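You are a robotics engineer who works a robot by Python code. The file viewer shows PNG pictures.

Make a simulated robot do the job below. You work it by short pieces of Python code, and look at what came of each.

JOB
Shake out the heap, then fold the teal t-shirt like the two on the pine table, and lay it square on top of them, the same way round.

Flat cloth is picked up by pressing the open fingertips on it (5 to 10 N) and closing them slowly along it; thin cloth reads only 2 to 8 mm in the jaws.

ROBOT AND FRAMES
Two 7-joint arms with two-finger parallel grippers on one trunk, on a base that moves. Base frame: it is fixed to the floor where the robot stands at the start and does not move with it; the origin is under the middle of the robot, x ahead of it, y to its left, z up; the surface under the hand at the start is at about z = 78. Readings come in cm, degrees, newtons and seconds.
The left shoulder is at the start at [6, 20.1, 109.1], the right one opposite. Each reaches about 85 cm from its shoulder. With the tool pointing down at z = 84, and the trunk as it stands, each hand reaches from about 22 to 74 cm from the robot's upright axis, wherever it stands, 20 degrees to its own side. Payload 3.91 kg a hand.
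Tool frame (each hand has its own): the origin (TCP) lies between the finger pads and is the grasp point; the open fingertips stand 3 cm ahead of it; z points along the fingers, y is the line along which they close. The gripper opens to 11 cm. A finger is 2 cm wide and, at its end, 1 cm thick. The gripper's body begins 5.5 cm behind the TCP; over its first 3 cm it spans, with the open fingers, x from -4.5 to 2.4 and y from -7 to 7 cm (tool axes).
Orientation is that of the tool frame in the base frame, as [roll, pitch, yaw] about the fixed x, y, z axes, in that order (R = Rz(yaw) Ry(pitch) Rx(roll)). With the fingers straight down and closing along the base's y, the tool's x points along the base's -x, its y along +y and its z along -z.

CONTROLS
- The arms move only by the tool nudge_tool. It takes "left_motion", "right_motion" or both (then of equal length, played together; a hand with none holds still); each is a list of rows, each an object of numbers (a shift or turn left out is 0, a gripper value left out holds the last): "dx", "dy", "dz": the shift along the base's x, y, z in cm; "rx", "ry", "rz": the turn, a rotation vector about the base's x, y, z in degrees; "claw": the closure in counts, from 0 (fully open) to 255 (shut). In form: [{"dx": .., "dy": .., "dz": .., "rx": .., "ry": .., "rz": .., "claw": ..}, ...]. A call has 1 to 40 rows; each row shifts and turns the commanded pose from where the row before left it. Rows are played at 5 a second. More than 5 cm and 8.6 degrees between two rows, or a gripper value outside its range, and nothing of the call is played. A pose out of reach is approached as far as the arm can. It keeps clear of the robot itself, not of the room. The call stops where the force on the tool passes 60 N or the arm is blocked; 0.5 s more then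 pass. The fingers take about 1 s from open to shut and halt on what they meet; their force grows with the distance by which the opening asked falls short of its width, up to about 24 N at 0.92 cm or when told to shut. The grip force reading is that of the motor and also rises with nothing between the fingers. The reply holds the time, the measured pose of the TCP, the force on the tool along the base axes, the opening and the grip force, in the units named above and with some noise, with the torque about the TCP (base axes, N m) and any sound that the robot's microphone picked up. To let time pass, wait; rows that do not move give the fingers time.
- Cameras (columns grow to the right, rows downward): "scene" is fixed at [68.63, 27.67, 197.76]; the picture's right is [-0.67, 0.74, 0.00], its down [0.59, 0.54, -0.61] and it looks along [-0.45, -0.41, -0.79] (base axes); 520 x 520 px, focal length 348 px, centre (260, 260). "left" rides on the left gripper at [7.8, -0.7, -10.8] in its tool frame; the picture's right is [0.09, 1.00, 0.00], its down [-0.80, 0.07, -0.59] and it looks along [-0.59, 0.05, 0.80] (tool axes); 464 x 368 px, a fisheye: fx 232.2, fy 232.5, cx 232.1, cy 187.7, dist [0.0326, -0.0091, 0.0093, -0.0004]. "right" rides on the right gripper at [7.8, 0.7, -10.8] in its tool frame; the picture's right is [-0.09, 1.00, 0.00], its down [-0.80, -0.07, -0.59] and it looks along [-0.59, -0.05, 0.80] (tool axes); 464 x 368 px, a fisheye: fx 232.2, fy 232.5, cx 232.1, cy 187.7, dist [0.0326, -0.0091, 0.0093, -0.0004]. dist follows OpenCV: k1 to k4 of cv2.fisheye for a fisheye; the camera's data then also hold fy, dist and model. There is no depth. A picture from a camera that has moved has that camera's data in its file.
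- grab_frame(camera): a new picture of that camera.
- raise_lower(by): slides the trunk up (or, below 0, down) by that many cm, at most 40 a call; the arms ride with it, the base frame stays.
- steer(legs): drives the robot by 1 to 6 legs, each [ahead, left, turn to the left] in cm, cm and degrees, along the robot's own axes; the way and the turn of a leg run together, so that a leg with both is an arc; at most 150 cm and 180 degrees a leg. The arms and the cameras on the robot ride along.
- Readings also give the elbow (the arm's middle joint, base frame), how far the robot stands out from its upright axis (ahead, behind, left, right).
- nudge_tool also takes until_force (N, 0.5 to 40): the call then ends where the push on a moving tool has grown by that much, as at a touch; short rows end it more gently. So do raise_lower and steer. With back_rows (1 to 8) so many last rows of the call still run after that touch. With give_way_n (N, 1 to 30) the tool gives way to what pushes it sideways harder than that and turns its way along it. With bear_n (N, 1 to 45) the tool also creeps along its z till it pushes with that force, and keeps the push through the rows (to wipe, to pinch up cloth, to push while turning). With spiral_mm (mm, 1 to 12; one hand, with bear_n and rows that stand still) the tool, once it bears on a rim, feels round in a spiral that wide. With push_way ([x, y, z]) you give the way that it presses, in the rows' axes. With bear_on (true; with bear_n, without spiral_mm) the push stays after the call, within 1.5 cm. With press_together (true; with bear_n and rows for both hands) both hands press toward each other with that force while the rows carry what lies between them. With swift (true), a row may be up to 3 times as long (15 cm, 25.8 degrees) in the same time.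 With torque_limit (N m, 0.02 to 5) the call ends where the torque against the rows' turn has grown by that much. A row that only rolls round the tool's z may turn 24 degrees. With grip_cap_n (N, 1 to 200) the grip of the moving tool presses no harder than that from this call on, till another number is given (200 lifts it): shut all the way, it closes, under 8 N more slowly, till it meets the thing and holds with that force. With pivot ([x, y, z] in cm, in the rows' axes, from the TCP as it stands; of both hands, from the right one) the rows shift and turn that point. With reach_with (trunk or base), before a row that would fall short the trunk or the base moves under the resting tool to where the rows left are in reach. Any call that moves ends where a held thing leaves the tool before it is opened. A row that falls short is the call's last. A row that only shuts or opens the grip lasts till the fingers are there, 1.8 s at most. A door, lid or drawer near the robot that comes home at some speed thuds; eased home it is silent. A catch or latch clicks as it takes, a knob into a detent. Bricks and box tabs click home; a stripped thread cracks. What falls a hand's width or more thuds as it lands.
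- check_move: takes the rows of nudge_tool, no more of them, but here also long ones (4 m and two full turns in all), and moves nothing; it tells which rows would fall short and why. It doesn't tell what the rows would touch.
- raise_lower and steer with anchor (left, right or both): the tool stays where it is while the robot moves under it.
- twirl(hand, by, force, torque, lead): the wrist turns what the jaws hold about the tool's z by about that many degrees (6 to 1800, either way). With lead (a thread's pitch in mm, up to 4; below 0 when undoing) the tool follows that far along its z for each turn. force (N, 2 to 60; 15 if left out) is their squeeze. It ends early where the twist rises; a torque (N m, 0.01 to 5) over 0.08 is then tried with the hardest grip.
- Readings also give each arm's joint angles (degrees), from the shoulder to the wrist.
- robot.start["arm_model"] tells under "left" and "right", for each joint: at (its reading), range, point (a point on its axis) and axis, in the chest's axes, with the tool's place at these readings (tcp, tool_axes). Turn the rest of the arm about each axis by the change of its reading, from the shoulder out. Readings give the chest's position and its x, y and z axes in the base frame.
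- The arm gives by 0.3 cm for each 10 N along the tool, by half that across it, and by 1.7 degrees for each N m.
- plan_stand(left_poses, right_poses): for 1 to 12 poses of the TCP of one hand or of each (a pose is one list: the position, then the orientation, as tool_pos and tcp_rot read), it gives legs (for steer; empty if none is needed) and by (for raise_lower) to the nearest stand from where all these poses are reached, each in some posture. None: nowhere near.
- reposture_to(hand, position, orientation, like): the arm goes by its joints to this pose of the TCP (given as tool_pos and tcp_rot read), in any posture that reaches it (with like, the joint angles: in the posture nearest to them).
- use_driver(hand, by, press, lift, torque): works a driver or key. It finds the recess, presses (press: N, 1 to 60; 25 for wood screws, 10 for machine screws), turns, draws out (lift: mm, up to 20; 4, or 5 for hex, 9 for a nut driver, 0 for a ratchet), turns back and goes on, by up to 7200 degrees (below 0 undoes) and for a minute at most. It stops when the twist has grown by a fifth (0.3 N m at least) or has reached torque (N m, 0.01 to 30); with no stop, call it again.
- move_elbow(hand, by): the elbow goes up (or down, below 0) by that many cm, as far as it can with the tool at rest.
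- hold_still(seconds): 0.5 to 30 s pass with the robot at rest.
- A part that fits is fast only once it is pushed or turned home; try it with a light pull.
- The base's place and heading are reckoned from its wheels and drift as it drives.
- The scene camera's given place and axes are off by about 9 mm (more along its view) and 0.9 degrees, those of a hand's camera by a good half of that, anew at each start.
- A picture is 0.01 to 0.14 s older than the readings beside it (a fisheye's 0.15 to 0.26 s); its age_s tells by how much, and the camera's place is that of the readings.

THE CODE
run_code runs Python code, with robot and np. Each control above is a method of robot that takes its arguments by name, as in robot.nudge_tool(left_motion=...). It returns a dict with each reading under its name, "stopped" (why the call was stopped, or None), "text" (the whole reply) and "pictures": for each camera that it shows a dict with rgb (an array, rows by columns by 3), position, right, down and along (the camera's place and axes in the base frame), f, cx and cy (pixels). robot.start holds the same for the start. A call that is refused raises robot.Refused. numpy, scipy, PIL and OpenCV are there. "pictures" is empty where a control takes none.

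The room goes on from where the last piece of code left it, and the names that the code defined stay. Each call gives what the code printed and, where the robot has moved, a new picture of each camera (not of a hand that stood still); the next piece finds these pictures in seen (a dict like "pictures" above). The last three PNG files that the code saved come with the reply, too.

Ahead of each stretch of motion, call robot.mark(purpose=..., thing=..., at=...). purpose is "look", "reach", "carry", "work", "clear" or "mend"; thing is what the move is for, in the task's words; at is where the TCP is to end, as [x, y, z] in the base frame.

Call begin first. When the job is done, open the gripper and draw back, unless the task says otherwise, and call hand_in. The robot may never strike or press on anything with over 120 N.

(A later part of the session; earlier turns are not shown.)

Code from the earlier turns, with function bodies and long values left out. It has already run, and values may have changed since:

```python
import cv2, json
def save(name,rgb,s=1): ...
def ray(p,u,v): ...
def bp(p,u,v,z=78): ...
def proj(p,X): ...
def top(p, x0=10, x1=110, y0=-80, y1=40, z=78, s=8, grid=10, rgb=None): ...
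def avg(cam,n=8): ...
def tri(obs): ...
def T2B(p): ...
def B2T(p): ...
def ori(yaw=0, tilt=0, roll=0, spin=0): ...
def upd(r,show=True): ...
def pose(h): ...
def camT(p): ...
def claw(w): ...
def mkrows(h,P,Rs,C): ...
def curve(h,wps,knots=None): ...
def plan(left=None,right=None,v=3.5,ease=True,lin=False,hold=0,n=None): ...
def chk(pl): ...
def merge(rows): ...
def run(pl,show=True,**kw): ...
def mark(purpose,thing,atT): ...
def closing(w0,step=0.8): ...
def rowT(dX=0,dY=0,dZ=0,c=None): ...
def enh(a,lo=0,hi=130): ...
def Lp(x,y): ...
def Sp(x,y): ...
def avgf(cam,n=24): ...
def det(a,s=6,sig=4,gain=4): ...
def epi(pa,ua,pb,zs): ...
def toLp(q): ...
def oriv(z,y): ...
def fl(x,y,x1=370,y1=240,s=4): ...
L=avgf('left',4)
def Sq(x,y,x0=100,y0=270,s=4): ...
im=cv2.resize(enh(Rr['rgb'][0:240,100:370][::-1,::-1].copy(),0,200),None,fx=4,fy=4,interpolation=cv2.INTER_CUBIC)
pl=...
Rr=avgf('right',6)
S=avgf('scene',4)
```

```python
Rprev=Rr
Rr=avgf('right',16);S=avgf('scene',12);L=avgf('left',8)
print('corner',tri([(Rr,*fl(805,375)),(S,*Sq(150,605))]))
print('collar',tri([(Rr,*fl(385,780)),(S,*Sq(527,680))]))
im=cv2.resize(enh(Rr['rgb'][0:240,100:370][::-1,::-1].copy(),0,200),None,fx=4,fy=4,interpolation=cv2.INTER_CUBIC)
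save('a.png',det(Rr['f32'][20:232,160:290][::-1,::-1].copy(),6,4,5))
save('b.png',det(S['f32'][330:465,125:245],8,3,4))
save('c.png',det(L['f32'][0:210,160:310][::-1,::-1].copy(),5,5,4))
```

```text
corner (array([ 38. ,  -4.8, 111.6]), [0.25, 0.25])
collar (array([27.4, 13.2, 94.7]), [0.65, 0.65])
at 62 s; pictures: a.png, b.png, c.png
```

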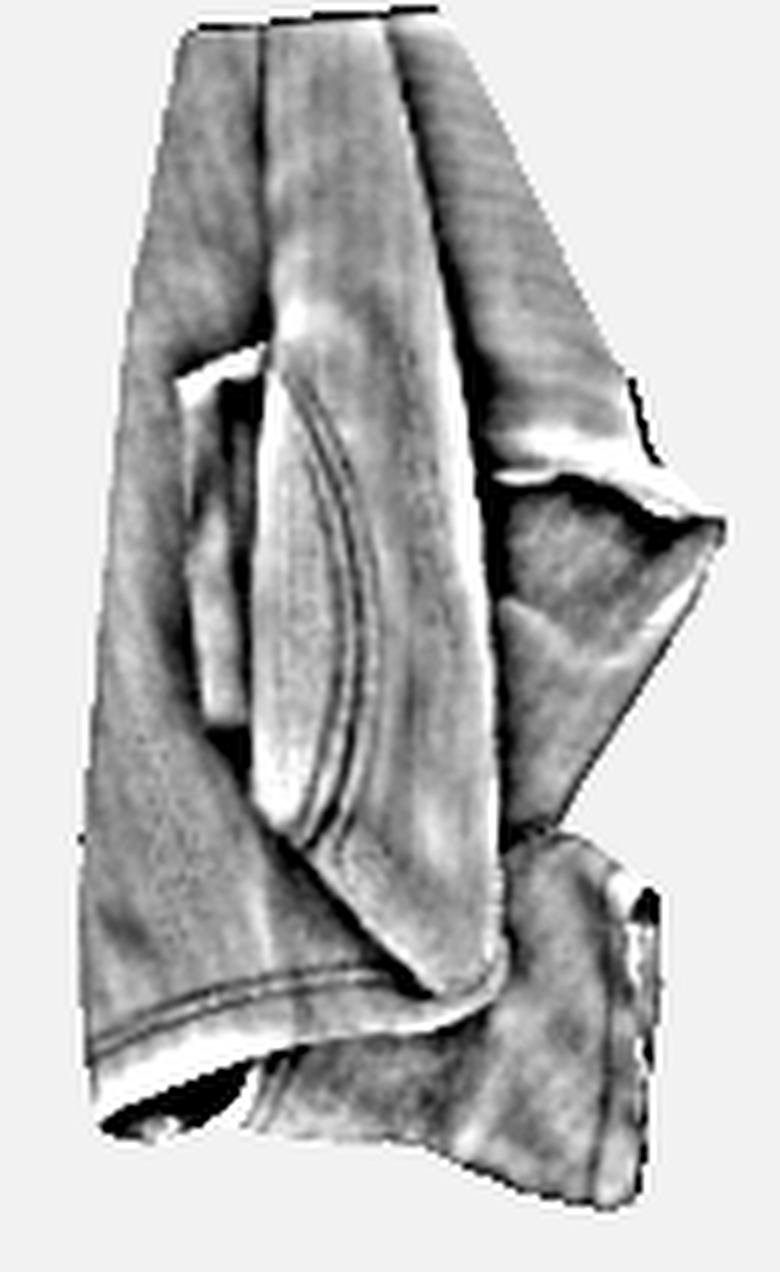

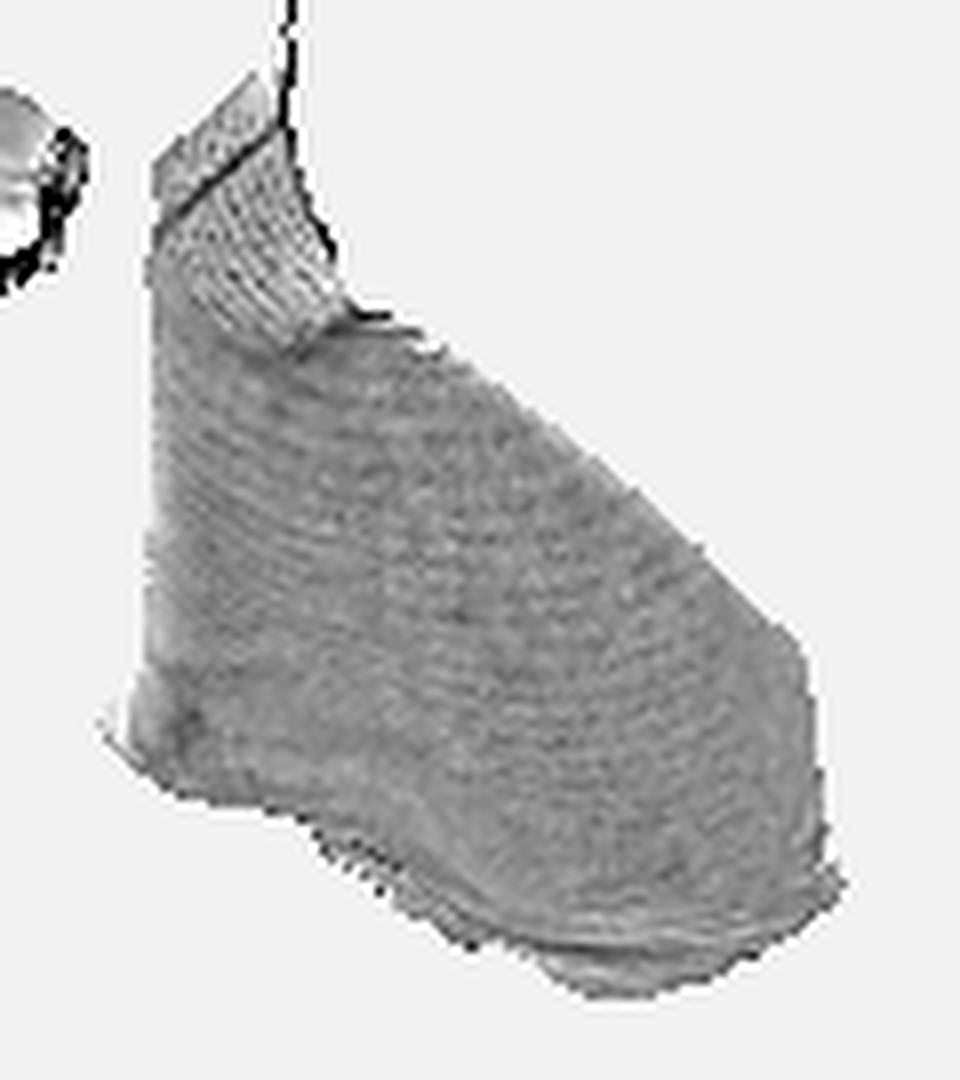

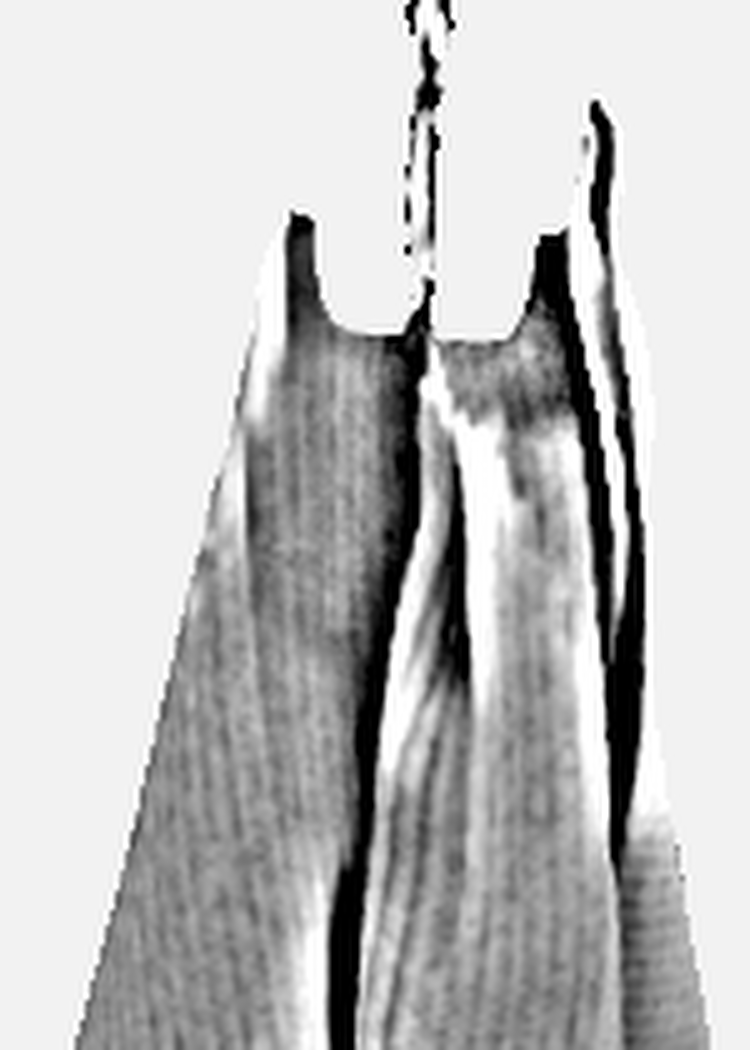

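```python
pl=plan(right=[([22,-18,113],ori(68,68)),([31,-15,115],ori(85,62))],v=3)
chk(pl)
mark('reach','other hem corner of the teal t-shirt',[31,-15,115])
r=run(pl)
Rprev=Rr
Rr=avgf('right',12);S=avgf('scene',4)
save('a.png',enh(Rr['rgb'][0:240,100:370][::-1,::-1].copy(),0,190),4)
save('b.png',det(Rr['f32'][0:240,140:330][::-1,::-1].copy(),5,4,5))
```

```text
9 rows: every row is in reach
t 64.1 stopped None
  left T [ 28.   3. 142.] z [ 0.8   0.37 -0.47] y [-0.42  0.91  0.  ] F [0.3, -0.1, -0.5] w 0.31 gf 23.8 q [-65.5, 31.7, -23.8, 55.6, -58.3, 80.6, 62.6]
  right T [ 31.  -14.9 115. ] z [ 0.08  0.88 -0.47] y [-1.    0.09  0.  ] F [-0.3, 0.8, -0.6] w 7.01 gf 0.0 q [-10.0, 34.4, -30.4, 76.1, 58.0, 87.3, -113.6]
  >> ["right joints allow a turn about the tool's z of: [290.0, -60.0]"]
at 64 s; pictures: scene, right, a.png, b.png
```

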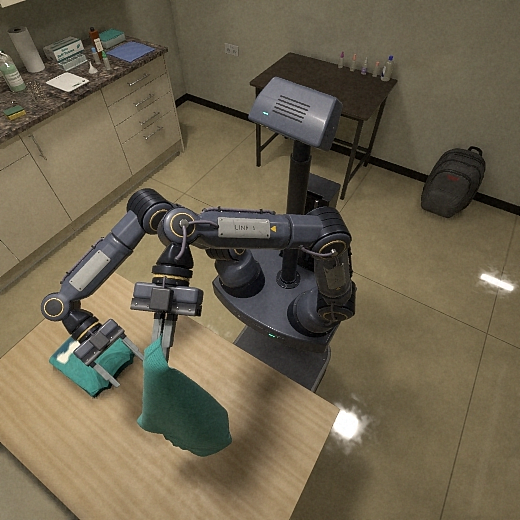

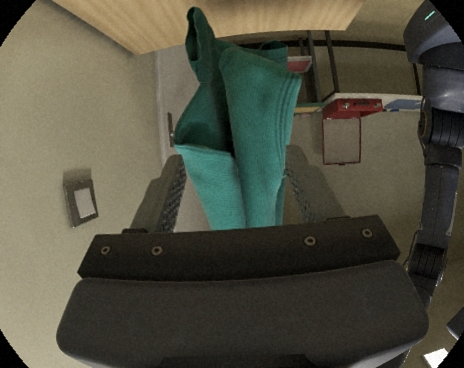

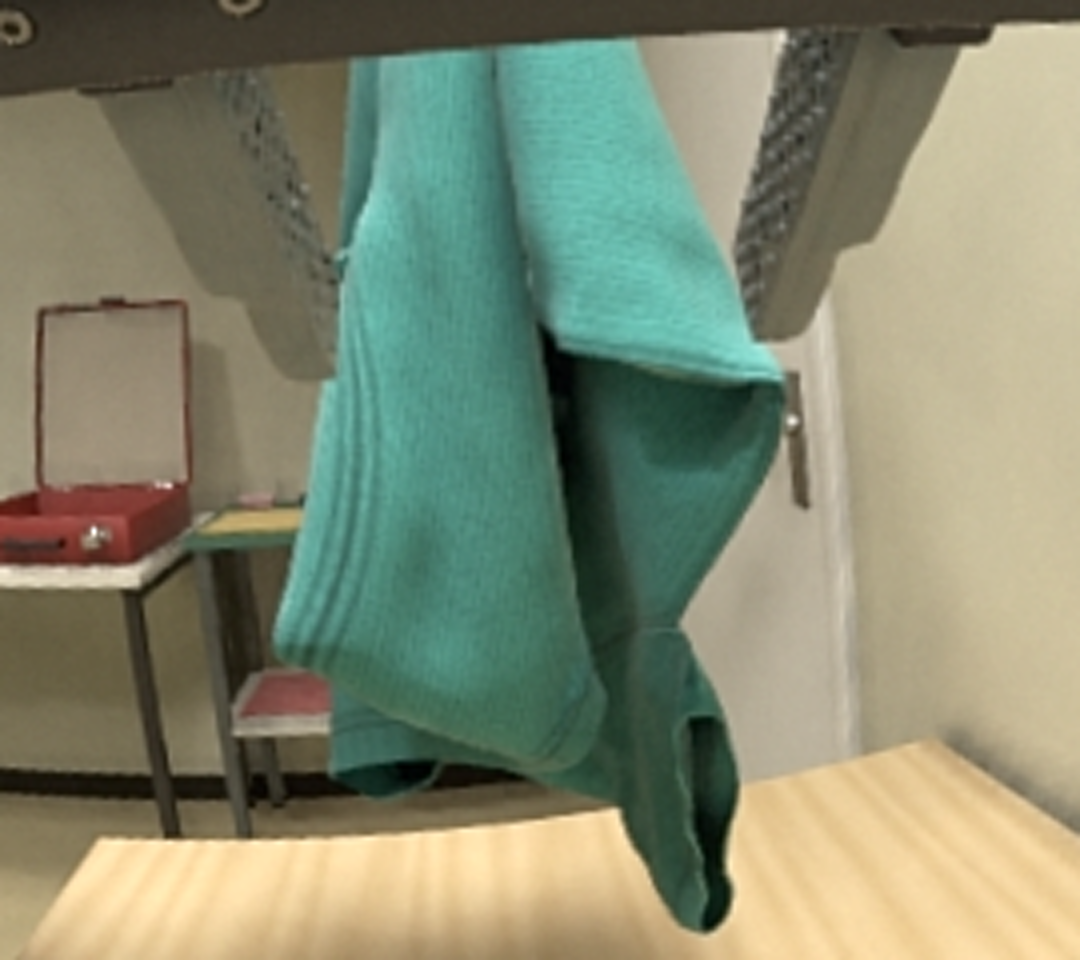

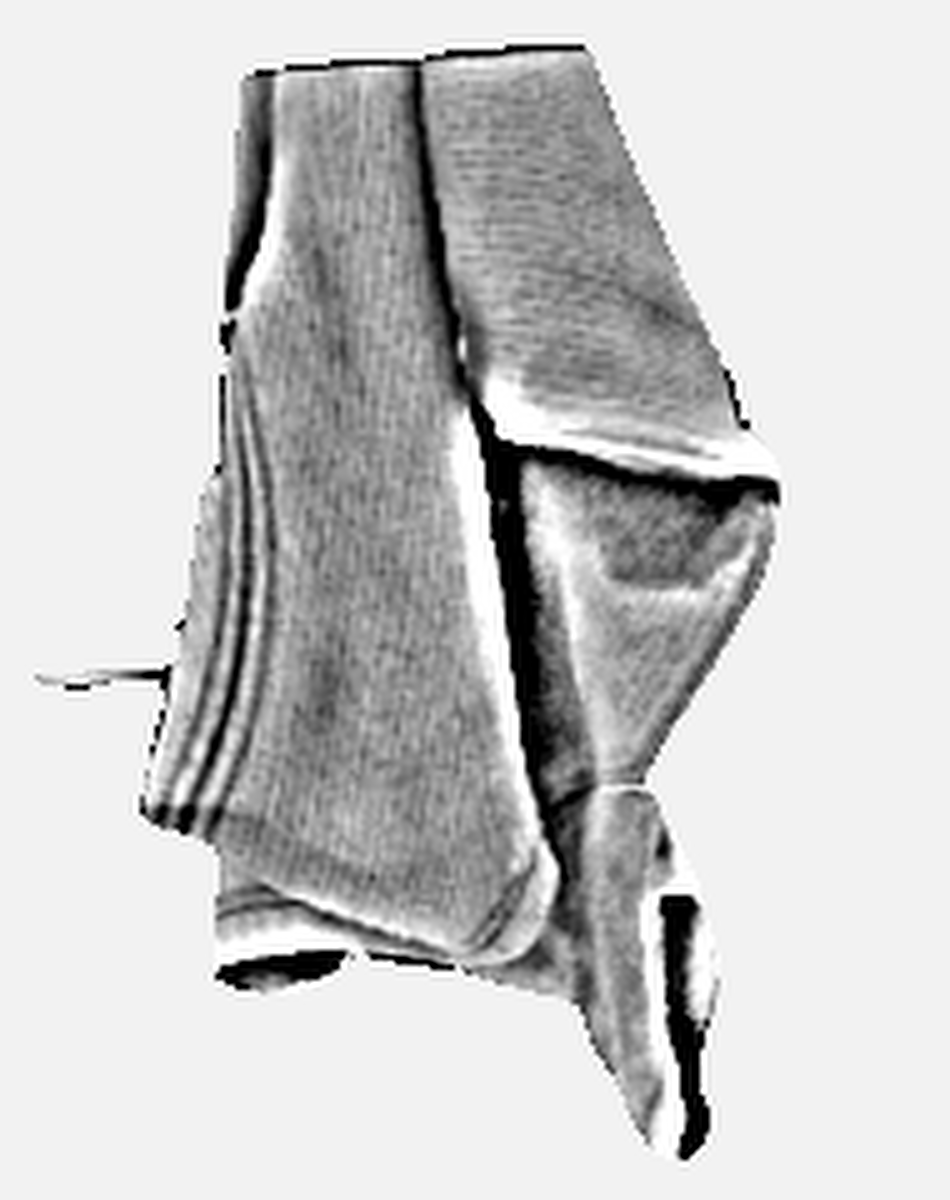

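```python
for n,a,b in [('fold end',(492,572),(277,648)),('armhole top',(522,592),(310,668)),('neck',(622,703),(540,768)),('neckfold',(655,680),(605,710)),('cuff up',(442,288),(340,258)),('armpit',(503,250),(355,235)),('bend',(805,375),(782,385)),('side in',(680,348),(562,345)),('collar',(385,780),(332,775)),('far sleeve',(735,838),(705,930))]:
    print(n,tri([(Rprev,*fl(*a)),(Rr,*fl(*b))]))
print(Rprev['position'],Rr['position'])
for z in (100,104,108): print(bp(Rprev,*fl(465,525),z))
save('a.png',np.hstack([enh(Rprev['rgb'][40:190,190:290][::-1,::-1].copy(),0,190),enh(Rr['rgb'][40:190,215:315][::-1,::-1].copy(),0,190)]),6)
```

```text
fold end (array([ 23.8,   0. , 104.6]), [0.13, 0.13])
armhole top (array([ 24.8,  -0.3, 103.9]), [0.03, 0.03])
neck (array([31.7,  2.3, 98.6]), [0.05, 0.05])
neckfold (array([34.3,  3.1, 99.6]), [0.6, 0.6])
cuff up (array([ 26.2,   5.3, 116.8]), [0.0, 0.0])
armpit (array([ 27. ,   1.8, 117.4]), [0.23, 0.23])
bend (array([ 38.5,  -4.3, 111.6]), [0.04, 0.04])
side in (array([ 33. ,  -1.9, 113.1]), [0.06, 0.06])
collar (array([23.8,  8.4, 96.2]), [0.08, 0.08])
far sleeve (array([36.9,  1.4, 91.2]), [0.14, 0.14])
[  3.48254976 -26.07198987 105.38      ] [ 29.17365835 -27.9607565  113.2       ]
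[ -92.30095351 -155.80284843  100.        ]
[-21.08645294 -59.3486785  104.        ]
[ 50.12804763  37.10549143 108.        ]
at 64 s; pictures: a.png
```

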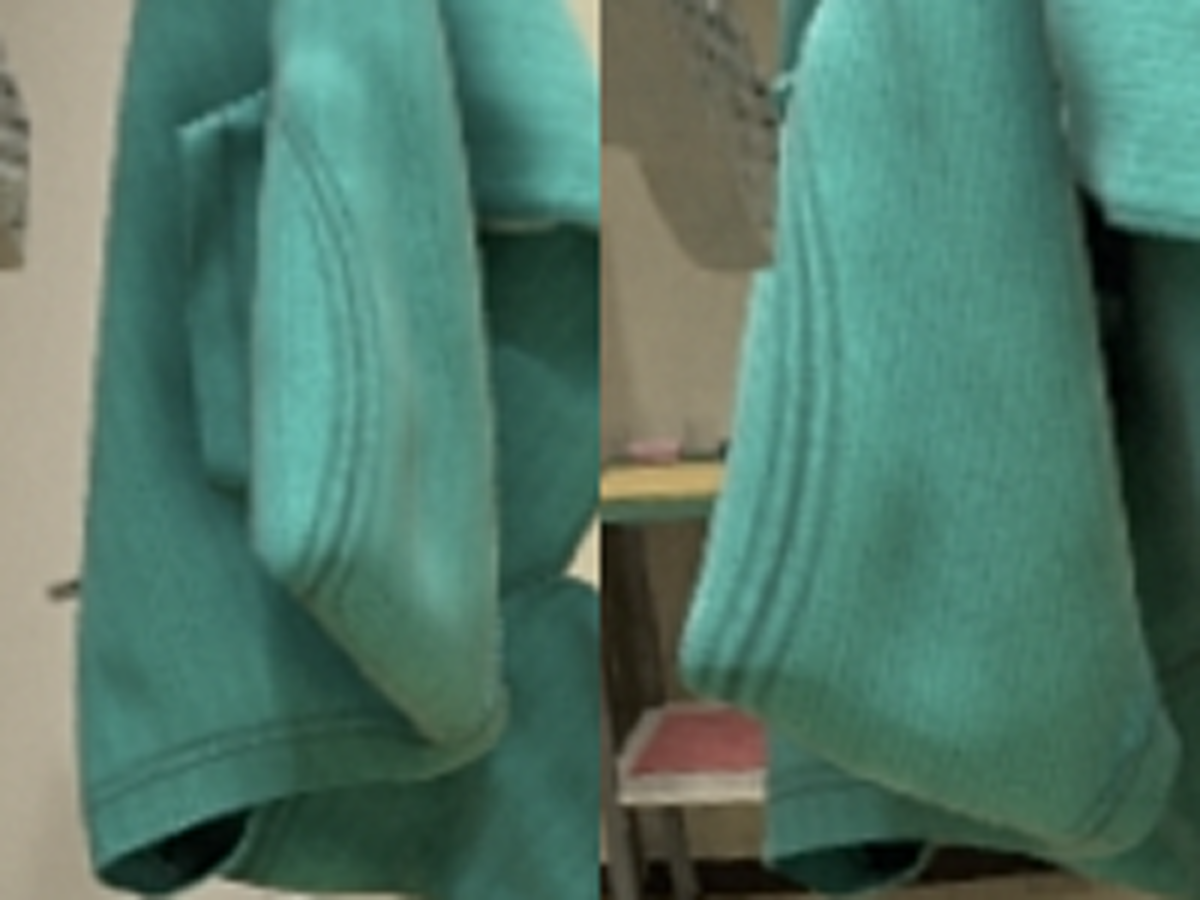

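```python
Rg=ori(47,70);G=np.array([23.8,0.0,106.0])
pre=G-8*Rg[:,2]
pl=plan(right=[([23,-12.5,111],ori(62,66)),(pre,Rg,claw(7))],v=3)
chk(plan(right=[([23,-12.5,111],ori(62,66)),(pre,Rg,claw(7)),(G,Rg)],v=3))
mark('reach','shoulder of the teal t-shirt',G)
r=run(pl)
R4=avgf('right',6)
save('a.png',enh(R4['rgb'][0:240,100:370][::-1,::-1].copy(),0,190),4)
p,R=pose('right')
for X in ([23.8,0,104.6],[24.8,-.3,103.9],[26.2,5.3,116.8]):
    q=proj(R4,X)[0];print(((369-q[0]+.5)*4).round(),((239-q[1]+.5)*4).round(),(R.T@(np.array(X)-p)).round(1))
```

```text
12 rows: every row is in reach
t 66.5 stopped None
  left T [ 28.   3. 142.] z [ 0.8   0.37 -0.47] y [-0.42  0.91  0.  ] F [0.4, 0.0, -0.6] w 0.31 gf 23.7 q [-65.3, 31.8, -23.8, 55.5, -58.2, 80.5, 62.5]
  right T [ 18.7  -5.5 108.7] z [ 0.64  0.69 -0.34] y [-0.73  0.68 -0.  ] F [-0.5, 0.2, 0.5] w 7.01 gf 0.1 q [-28.3, 13.3, -25.0, 136.8, 120.7, 38.5, -160.3]
  >> ["right joints allow a turn about the tool's z of: [340.0, -10.0]"]
555.0 500.0 [1.3 0.  8.5]
600.0 528.0 [ 1.8 -0.9  9.1]
454.0 85.0 [-12.    1.9   9.5]
at 66 s; pictures: scene, right, a.png
```

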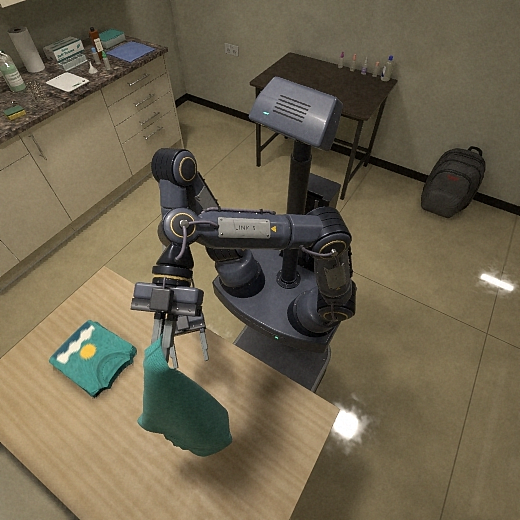

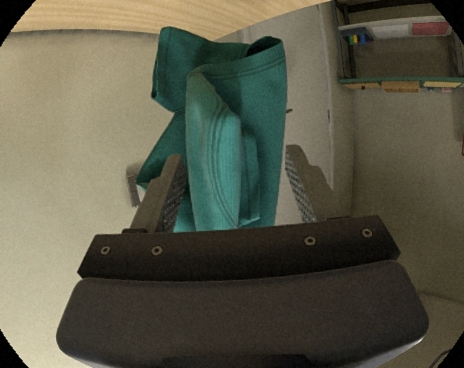

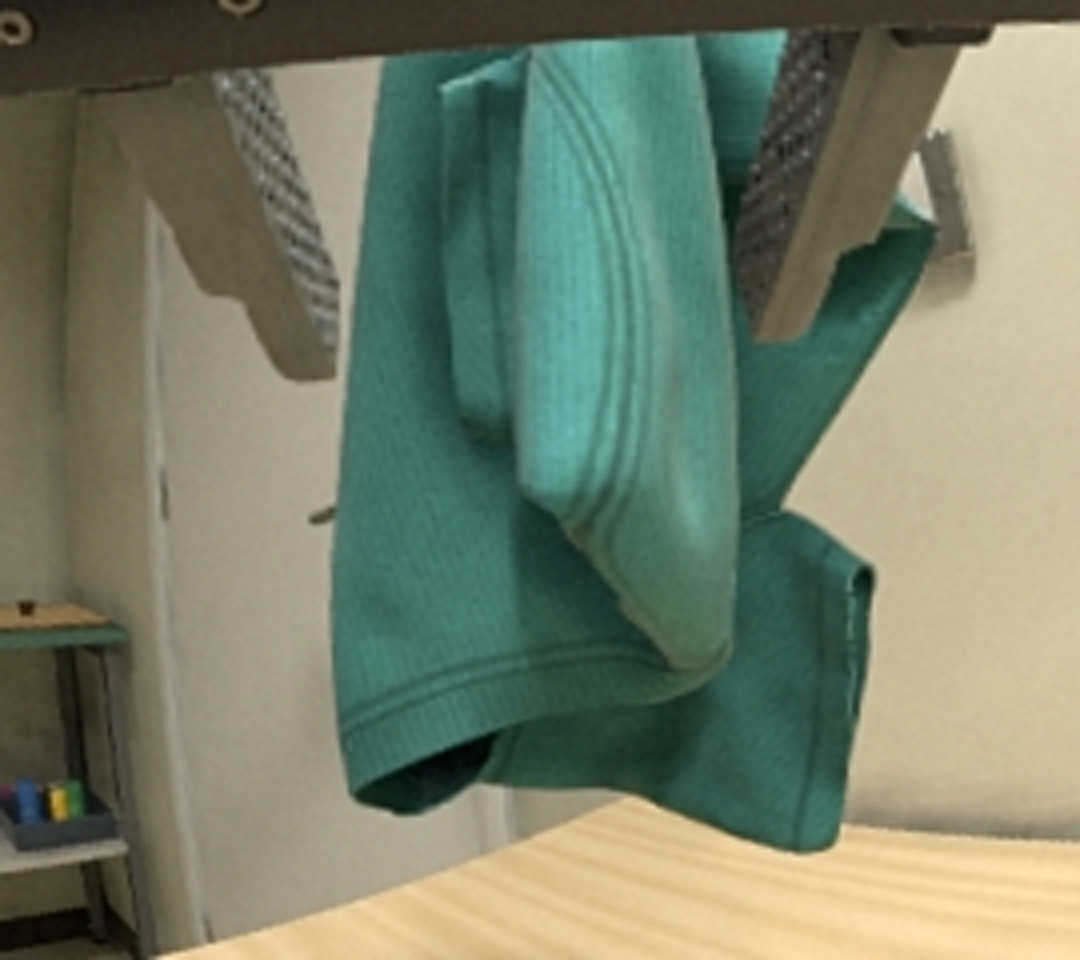

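```python
p,R=pose('right');G=p+R@np.array([-0.2,-0.3,8.4]);print(G)
pl=plan(right=[(G,R,claw(7))],v=2)
pl['right_motion']+=[dict(claw=claw(3)),dict(claw=255),dict(claw=255)]
r=run(pl)
Lw=[([24,13,138],ori(-20,58)),([19,21,131],ori(-60,55,0,-15))]
Rw=[([22,-10,115],ori(55,55)),([19,-18,130],ori(65,35))]
for l,r_ in zip(Lw,Rw): print(np.linalg.norm(np.array(l[0])+1.5*l[1][:,2]-np.array(r_[0])-1.5*r_[1][:,2]))
print(ori(-60,55,0,-15).round(2),ori(-60,55,0,15).round(2))
p,R=pose('left');q,Q=pose('right');print(np.linalg.norm(p+1.5*R[:,2]-q-1.5*Q[:,2]))
```

```text
[ 24.35213975   0.12973514 106.05944326]
t 70.7 stopped None
  left T [ 28.   3. 142.] z [ 0.8   0.37 -0.47] y [-0.42  0.91  0.  ] F [0.3, 0.0, -0.6] w 0.31 gf 23.8 q [-65.4, 31.8, -23.8, 55.6, -58.2, 80.5, 62.5]
  right T [2.43e+01 1.00e-01 1.06e+02] z [ 0.64  0.69 -0.34] y [-0.73  0.68 -0.  ] F [-0.3, 0.2, 0.4] w 0.39 gf 23.7 q [-31.8, 29.5, -22.4, 126.0, 133.1, 41.2, -164.0]
  >> ["right joints allow a turn about the tool's z of: [360.0, -90.0]"]
31.669934101076546
37.18216875381945
[[-0.05  0.91  0.41]
 [ 0.61  0.35 -0.71]
 [-0.79  0.21 -0.57]] [[-0.5   0.76  0.41]
 [ 0.35  0.61 -0.71]
 [-0.79 -0.21 -0.57]]
36.059207852252726
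at 71 s; pictures: scene, right
```

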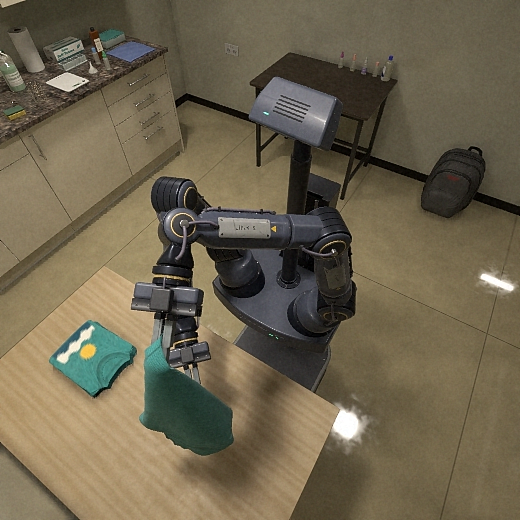

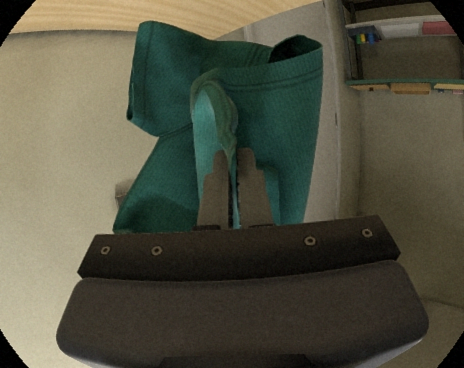

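```python
def tcp_from(pt,R,d): return np.array(pt,float)-d*R[:,2]
RL=[ori(-15,60,0,-5),ori(-45,58,0,-20),ori(-65,55,0,-40)]
RR=[ori(52,60),ori(62,45),ori(72,30)]
PL=[[28,11.5,138],[24,17,133],[20,19,128]]
PR=[[24,-6.5,109],[22,-13.5,117],[20,-16.3,128]]
for a,b in zip(PL,PR):print(np.linalg.norm(np.array(a)-b))
pl=plan(left=[(tcp_from(a,R,3),R) for a,R in zip(PL,RL)],right=[(tcp_from(a,R,2),R) for a,R in zip(PR,RR)],v=3,hold=2)
t=chk(pl)
if 'every row' in t:
    mark('work','shake out the teal t-shirt',tcp_from(PR[-1],RR[-1],2))
    r=run(pl)
    S=avgf('scene',3);save('a.png',enh(S['rgb'][250:500,90:340],0,190),4)
```

```text
34.36568055487916
34.5
35.3
26 rows: every row is in reach
t 76.9 stopped None
  left T [ 19.   21.1 129.7] z [ 0.34 -0.74 -0.58] y [ 0.86 -0.01  0.52] F [0.5, -0.4, -0.3] w 0.3 gf 24.1 q [-62.9, -5.9, -63.1, 88.5, 26.3, 73.8, -112.8]
  right T [ 19.7 -17.2 129.8] z [ 0.15  0.47 -0.87] y [-0.95  0.3  -0.  ] F [-0.3, 0.6, -0.6] w 0.39 gf 23.9 q [-34.4, 7.4, -28.4, 73.7, 11.0, 89.8, -66.4]
  >> ["left joints allow a turn about the tool's z of: [120.0, -280.0]", "right joints allow a turn about the tool's z of: [240.0, -100.0]"]
at 77 s; pictures: scene, right, left, a.png
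```

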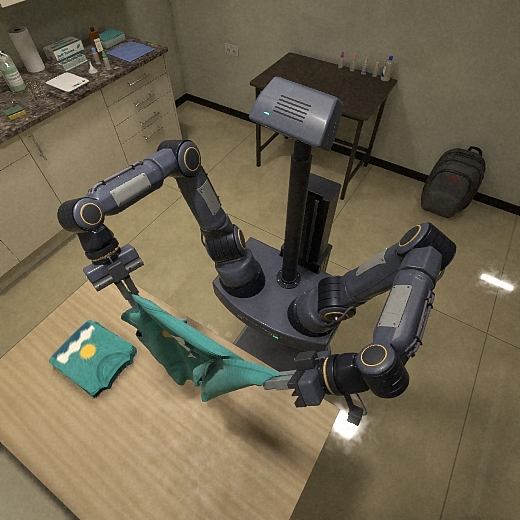

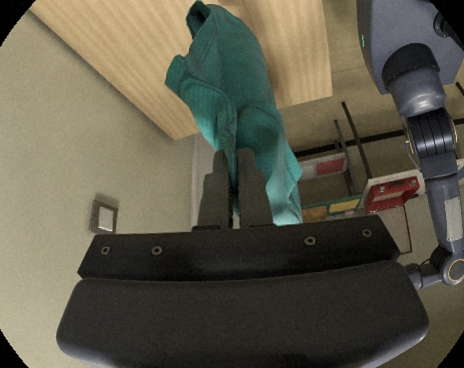

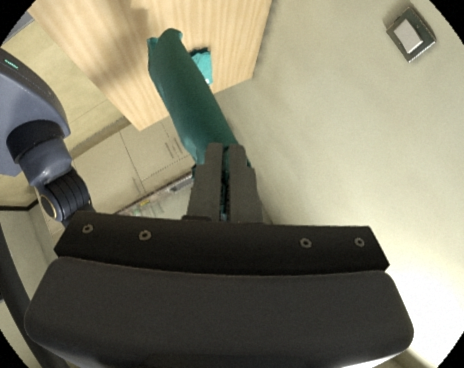

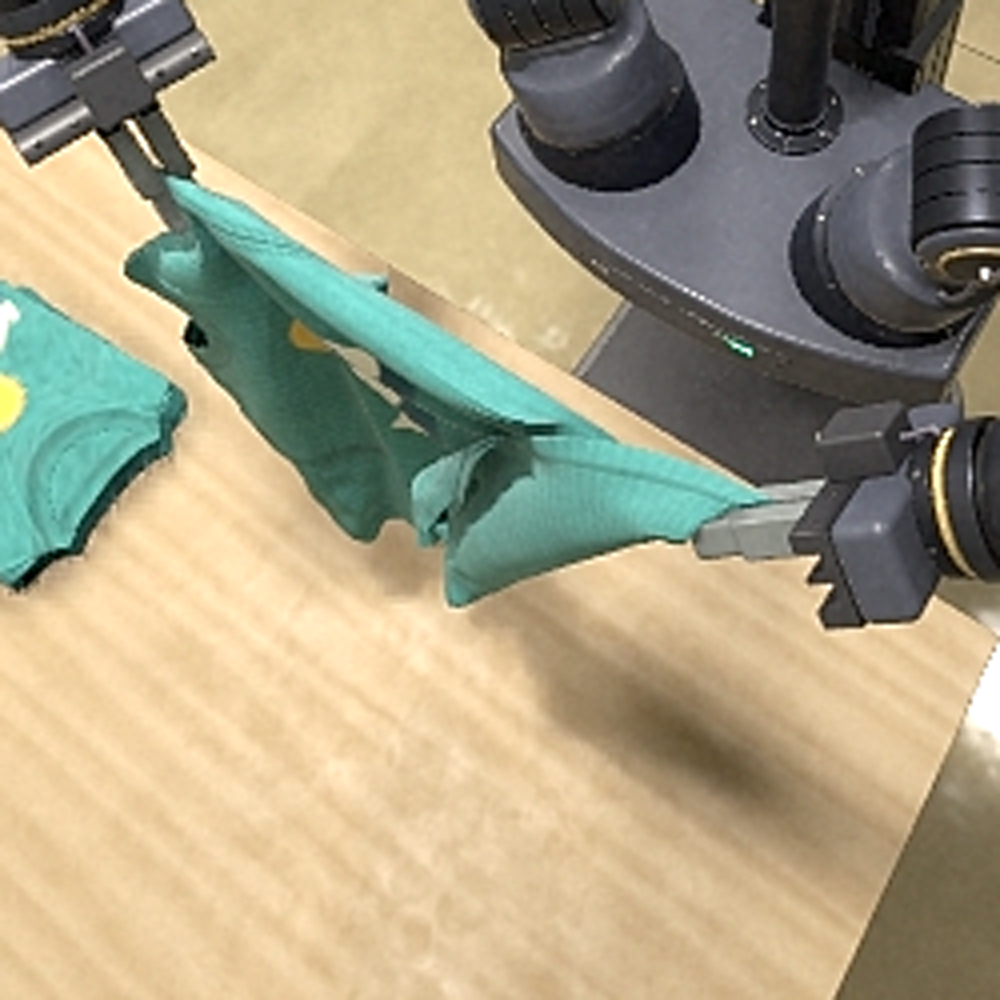

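```python
S=avgf('scene',12);L=avgf('left',6);Rr=avgf('right',6)
save('a.png',enh(S['rgb'][285:415,115:295],0,170),7)
save('b.png',np.hstack([enh(L['rgb'][0:200,120:280][::-1,::-1].copy(),0,170),enh(Rr['rgb'][0:200,150:310][::-1,::-1].copy(),0,170)]),4)
```

```text
at 78 s; pictures: a.png, b.png
```

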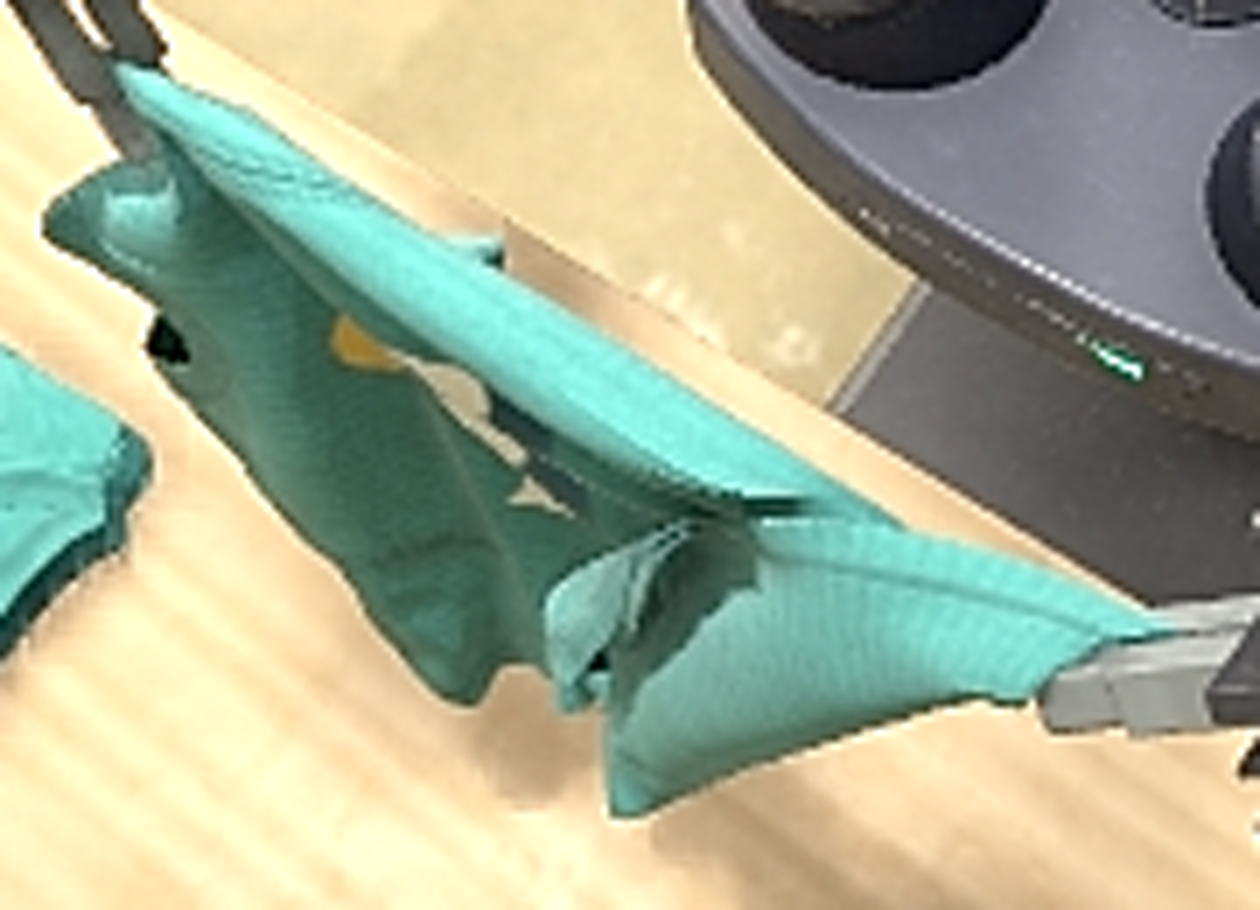

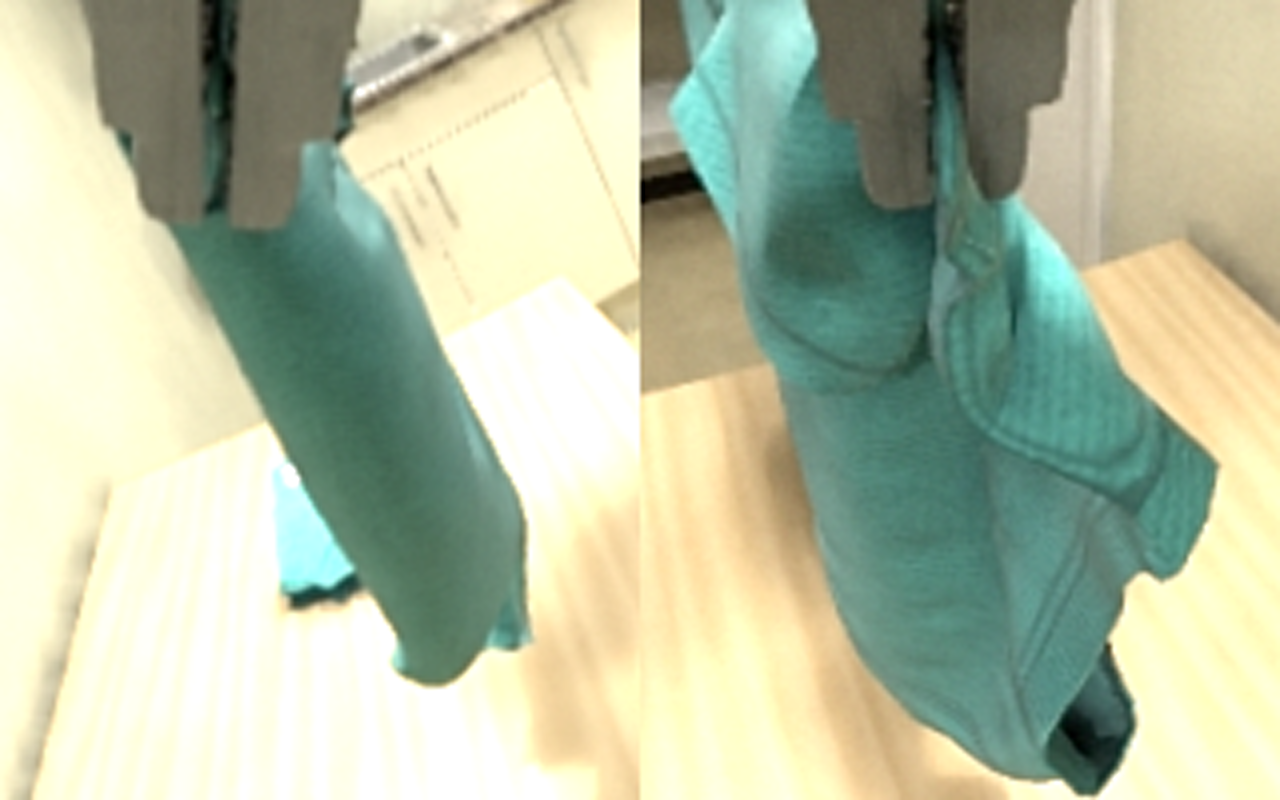

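```python
rows=[]
for i in range(3): rows+=[rowT(8,0,12,255),rowT(c=255),rowT(-8,0,-12,255),rowT(c=255)]
pl={'left_motion':rows,'right_motion':rows}
chk(pl)
mark('work','shake out the teal t-shirt',pose('right')[0])
r=run(pl,swift=True)
upd(robot.hold_still(seconds=1),False)
S=avgf('scene',3);L=avgf('left',2);Rr=avgf('right',2)
save('a.png',enh(S['rgb'][280:450,115:305],0,170),6)
save('b.png',np.hstack([enh(L['rgb'][0:200,120:280][::-1,::-1].copy(),0,170),enh(Rr['rgb'][0:200,150:310][::-1,::-1].copy(),0,170)]),4)
```

```text
12 rows: right hand would fall short: row 1, 2, 5, 6, 9, 10 (row 1: joint 6 at its end (1 is at the shoulder); short by 2.9 cm and 0.0 degrees; another posture of the arm reaches the last pose; with reach_with the robot looks for a place from which the rows are in reach)
t 79.8 stopped None
  left T [ 27.   21.2 141.7] z [ 0.34 -0.74 -0.58] y [ 0.86 -0.01  0.52] F [0.5, -0.2, -0.6] w 0.3 gf 23.8 q [-32.1, 23.9, -62.1, 44.5, 60.6, 103.7, -108.9]
  right T [ 26.2 -17.3 139.4] z [ 0.15  0.48 -0.87] y [-0.95  0.31 -0.  ] F [-0.2, 1.0, -0.6] w 0.39 gf 24.1 q [-18.7, 28.9, -17.4, 26.0, 18.0, 115.3, -60.5]
  >> ['right hand out of reach, approached as far as the arm can: row 1 (row 1: joint 6 at its end (1 is at the shoulder); short by 2.9 cm and 0.0 degrees)', "left joints allow a turn about the tool's z of: [60.0, -280.0]", "right joints allow a turn about the tool's z of: [230.0, -110.0]"]
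at 81 s; pictures: scene, right, left, a.png, b.png
```

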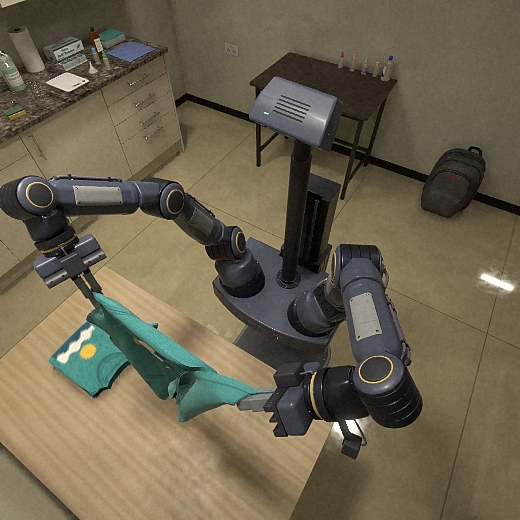

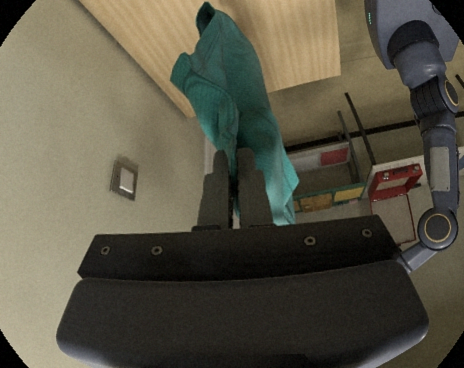

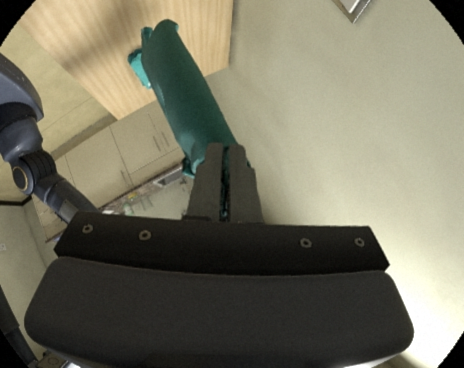

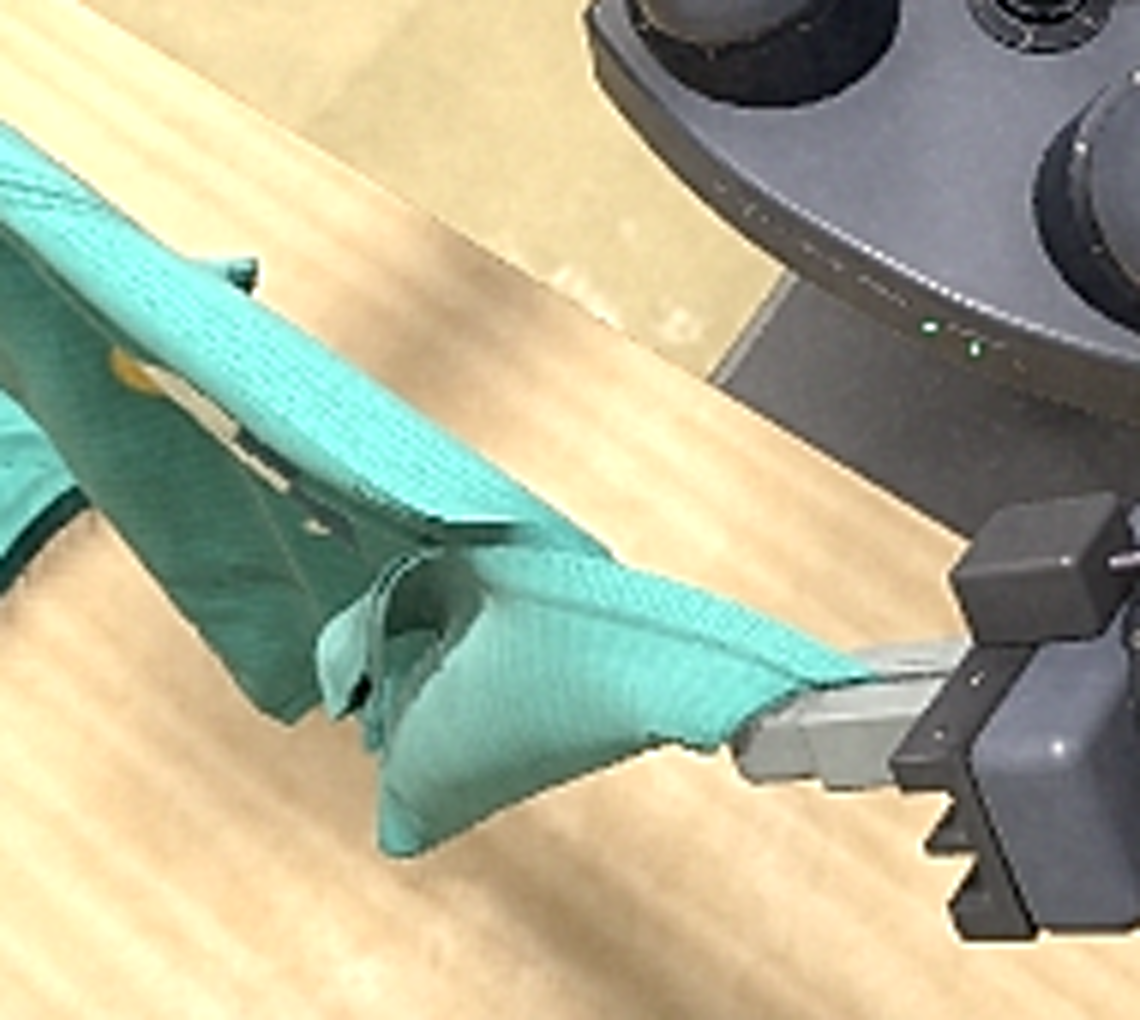

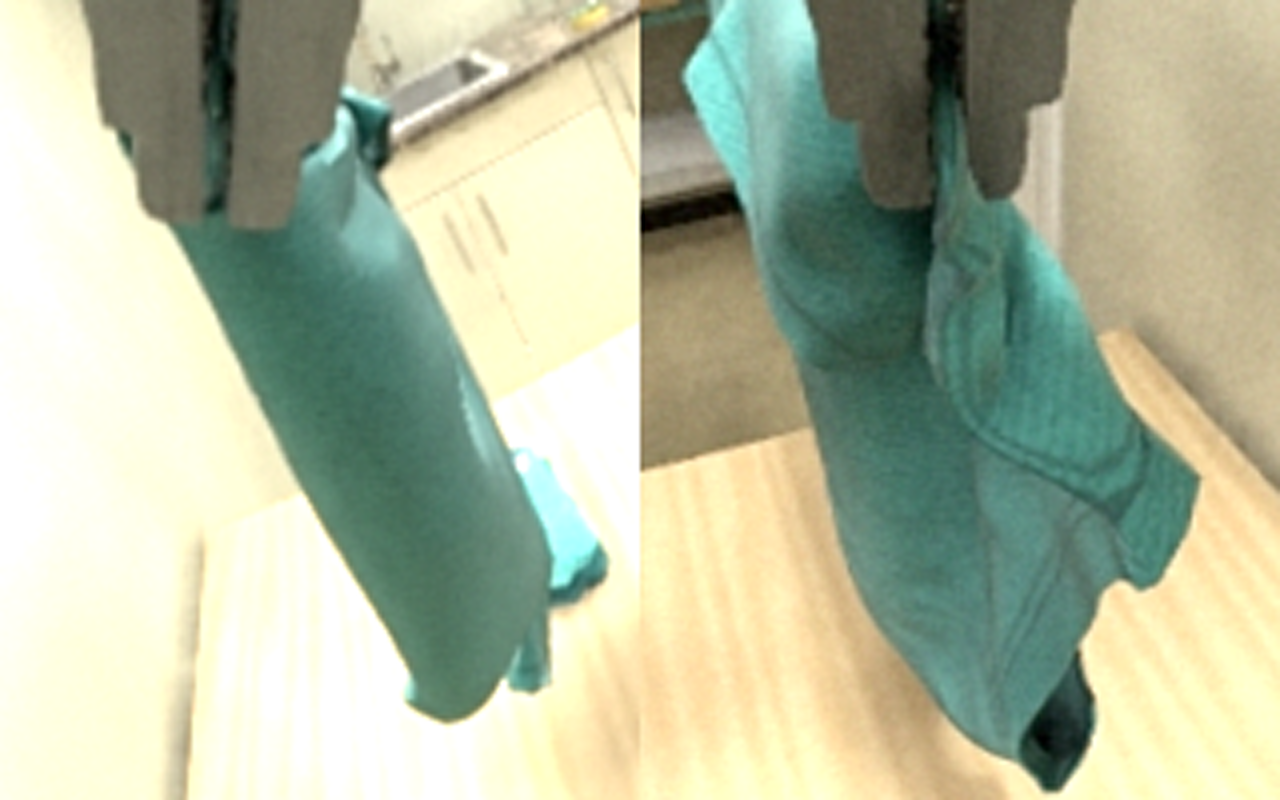

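```python
pL,_=pose('left');pR,_=pose('right')
d0L=np.array([15,21.1,125.5])-pL;d0R=np.array([15.7,-17.2,125.5])-pR
def seq(d0):
    rows=[rowT(*(d0/2),255),rowT(*(d0/2),255),rowT(c=255)]
    for i in range(3): rows+=[rowT(10,0,10.5,255),rowT(c=255),rowT(-10,0,-10.5,255),rowT(c=255)]
    return rows
pl={'left_motion':seq(d0L),'right_motion':seq(d0R)}
t=chk(pl)
if 'every row' in t:
    mark('work','shake out the teal t-shirt',[15.7,-17.2,125.5])
    r=run(pl,swift=True)
    upd(robot.hold_still(seconds=1.5),False)
    S=avgf('scene',3);L=avgf('left',2);Rr=avgf('right',2)
    save('a.png',enh(S['rgb'][270:440,125:315],0,170),6)
    save('b.png',np.hstack([enh(L['rgb'][0:200,120:280][::-1,::-1].copy(),0,170),enh(Rr['rgb'][0:200,150:310][::-1,::-1].copy(),0,170)]),4)
```

```text
15 rows: every row is in reach
t 88.2 stopped None
  left T [ 15.   21.1 125.5] z [ 0.35 -0.74 -0.57] y [ 0.85 -0.01  0.52] F [0.4, -0.3, -0.3] w 0.3 gf 24.0 q [-53.1, -15.9, -49.6, 101.7, 18.8, 66.2, -110.9]
  right T [ 15.6 -17.2 125.5] z [ 0.16  0.48 -0.87] y [-0.95  0.31 -0.  ] F [-0.3, 0.5, -0.3] w 0.39 gf 23.4 q [-28.5, -1.6, -19.0, 89.8, 6.6, 81.2, -64.8]
  >> ["left joints allow a turn about the tool's z of: [130.0, -290.0]", "right joints allow a turn about the tool's z of: [230.0, -100.0]"]
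at 90 s; pictures: scene, right, left, a.png, b.png
```

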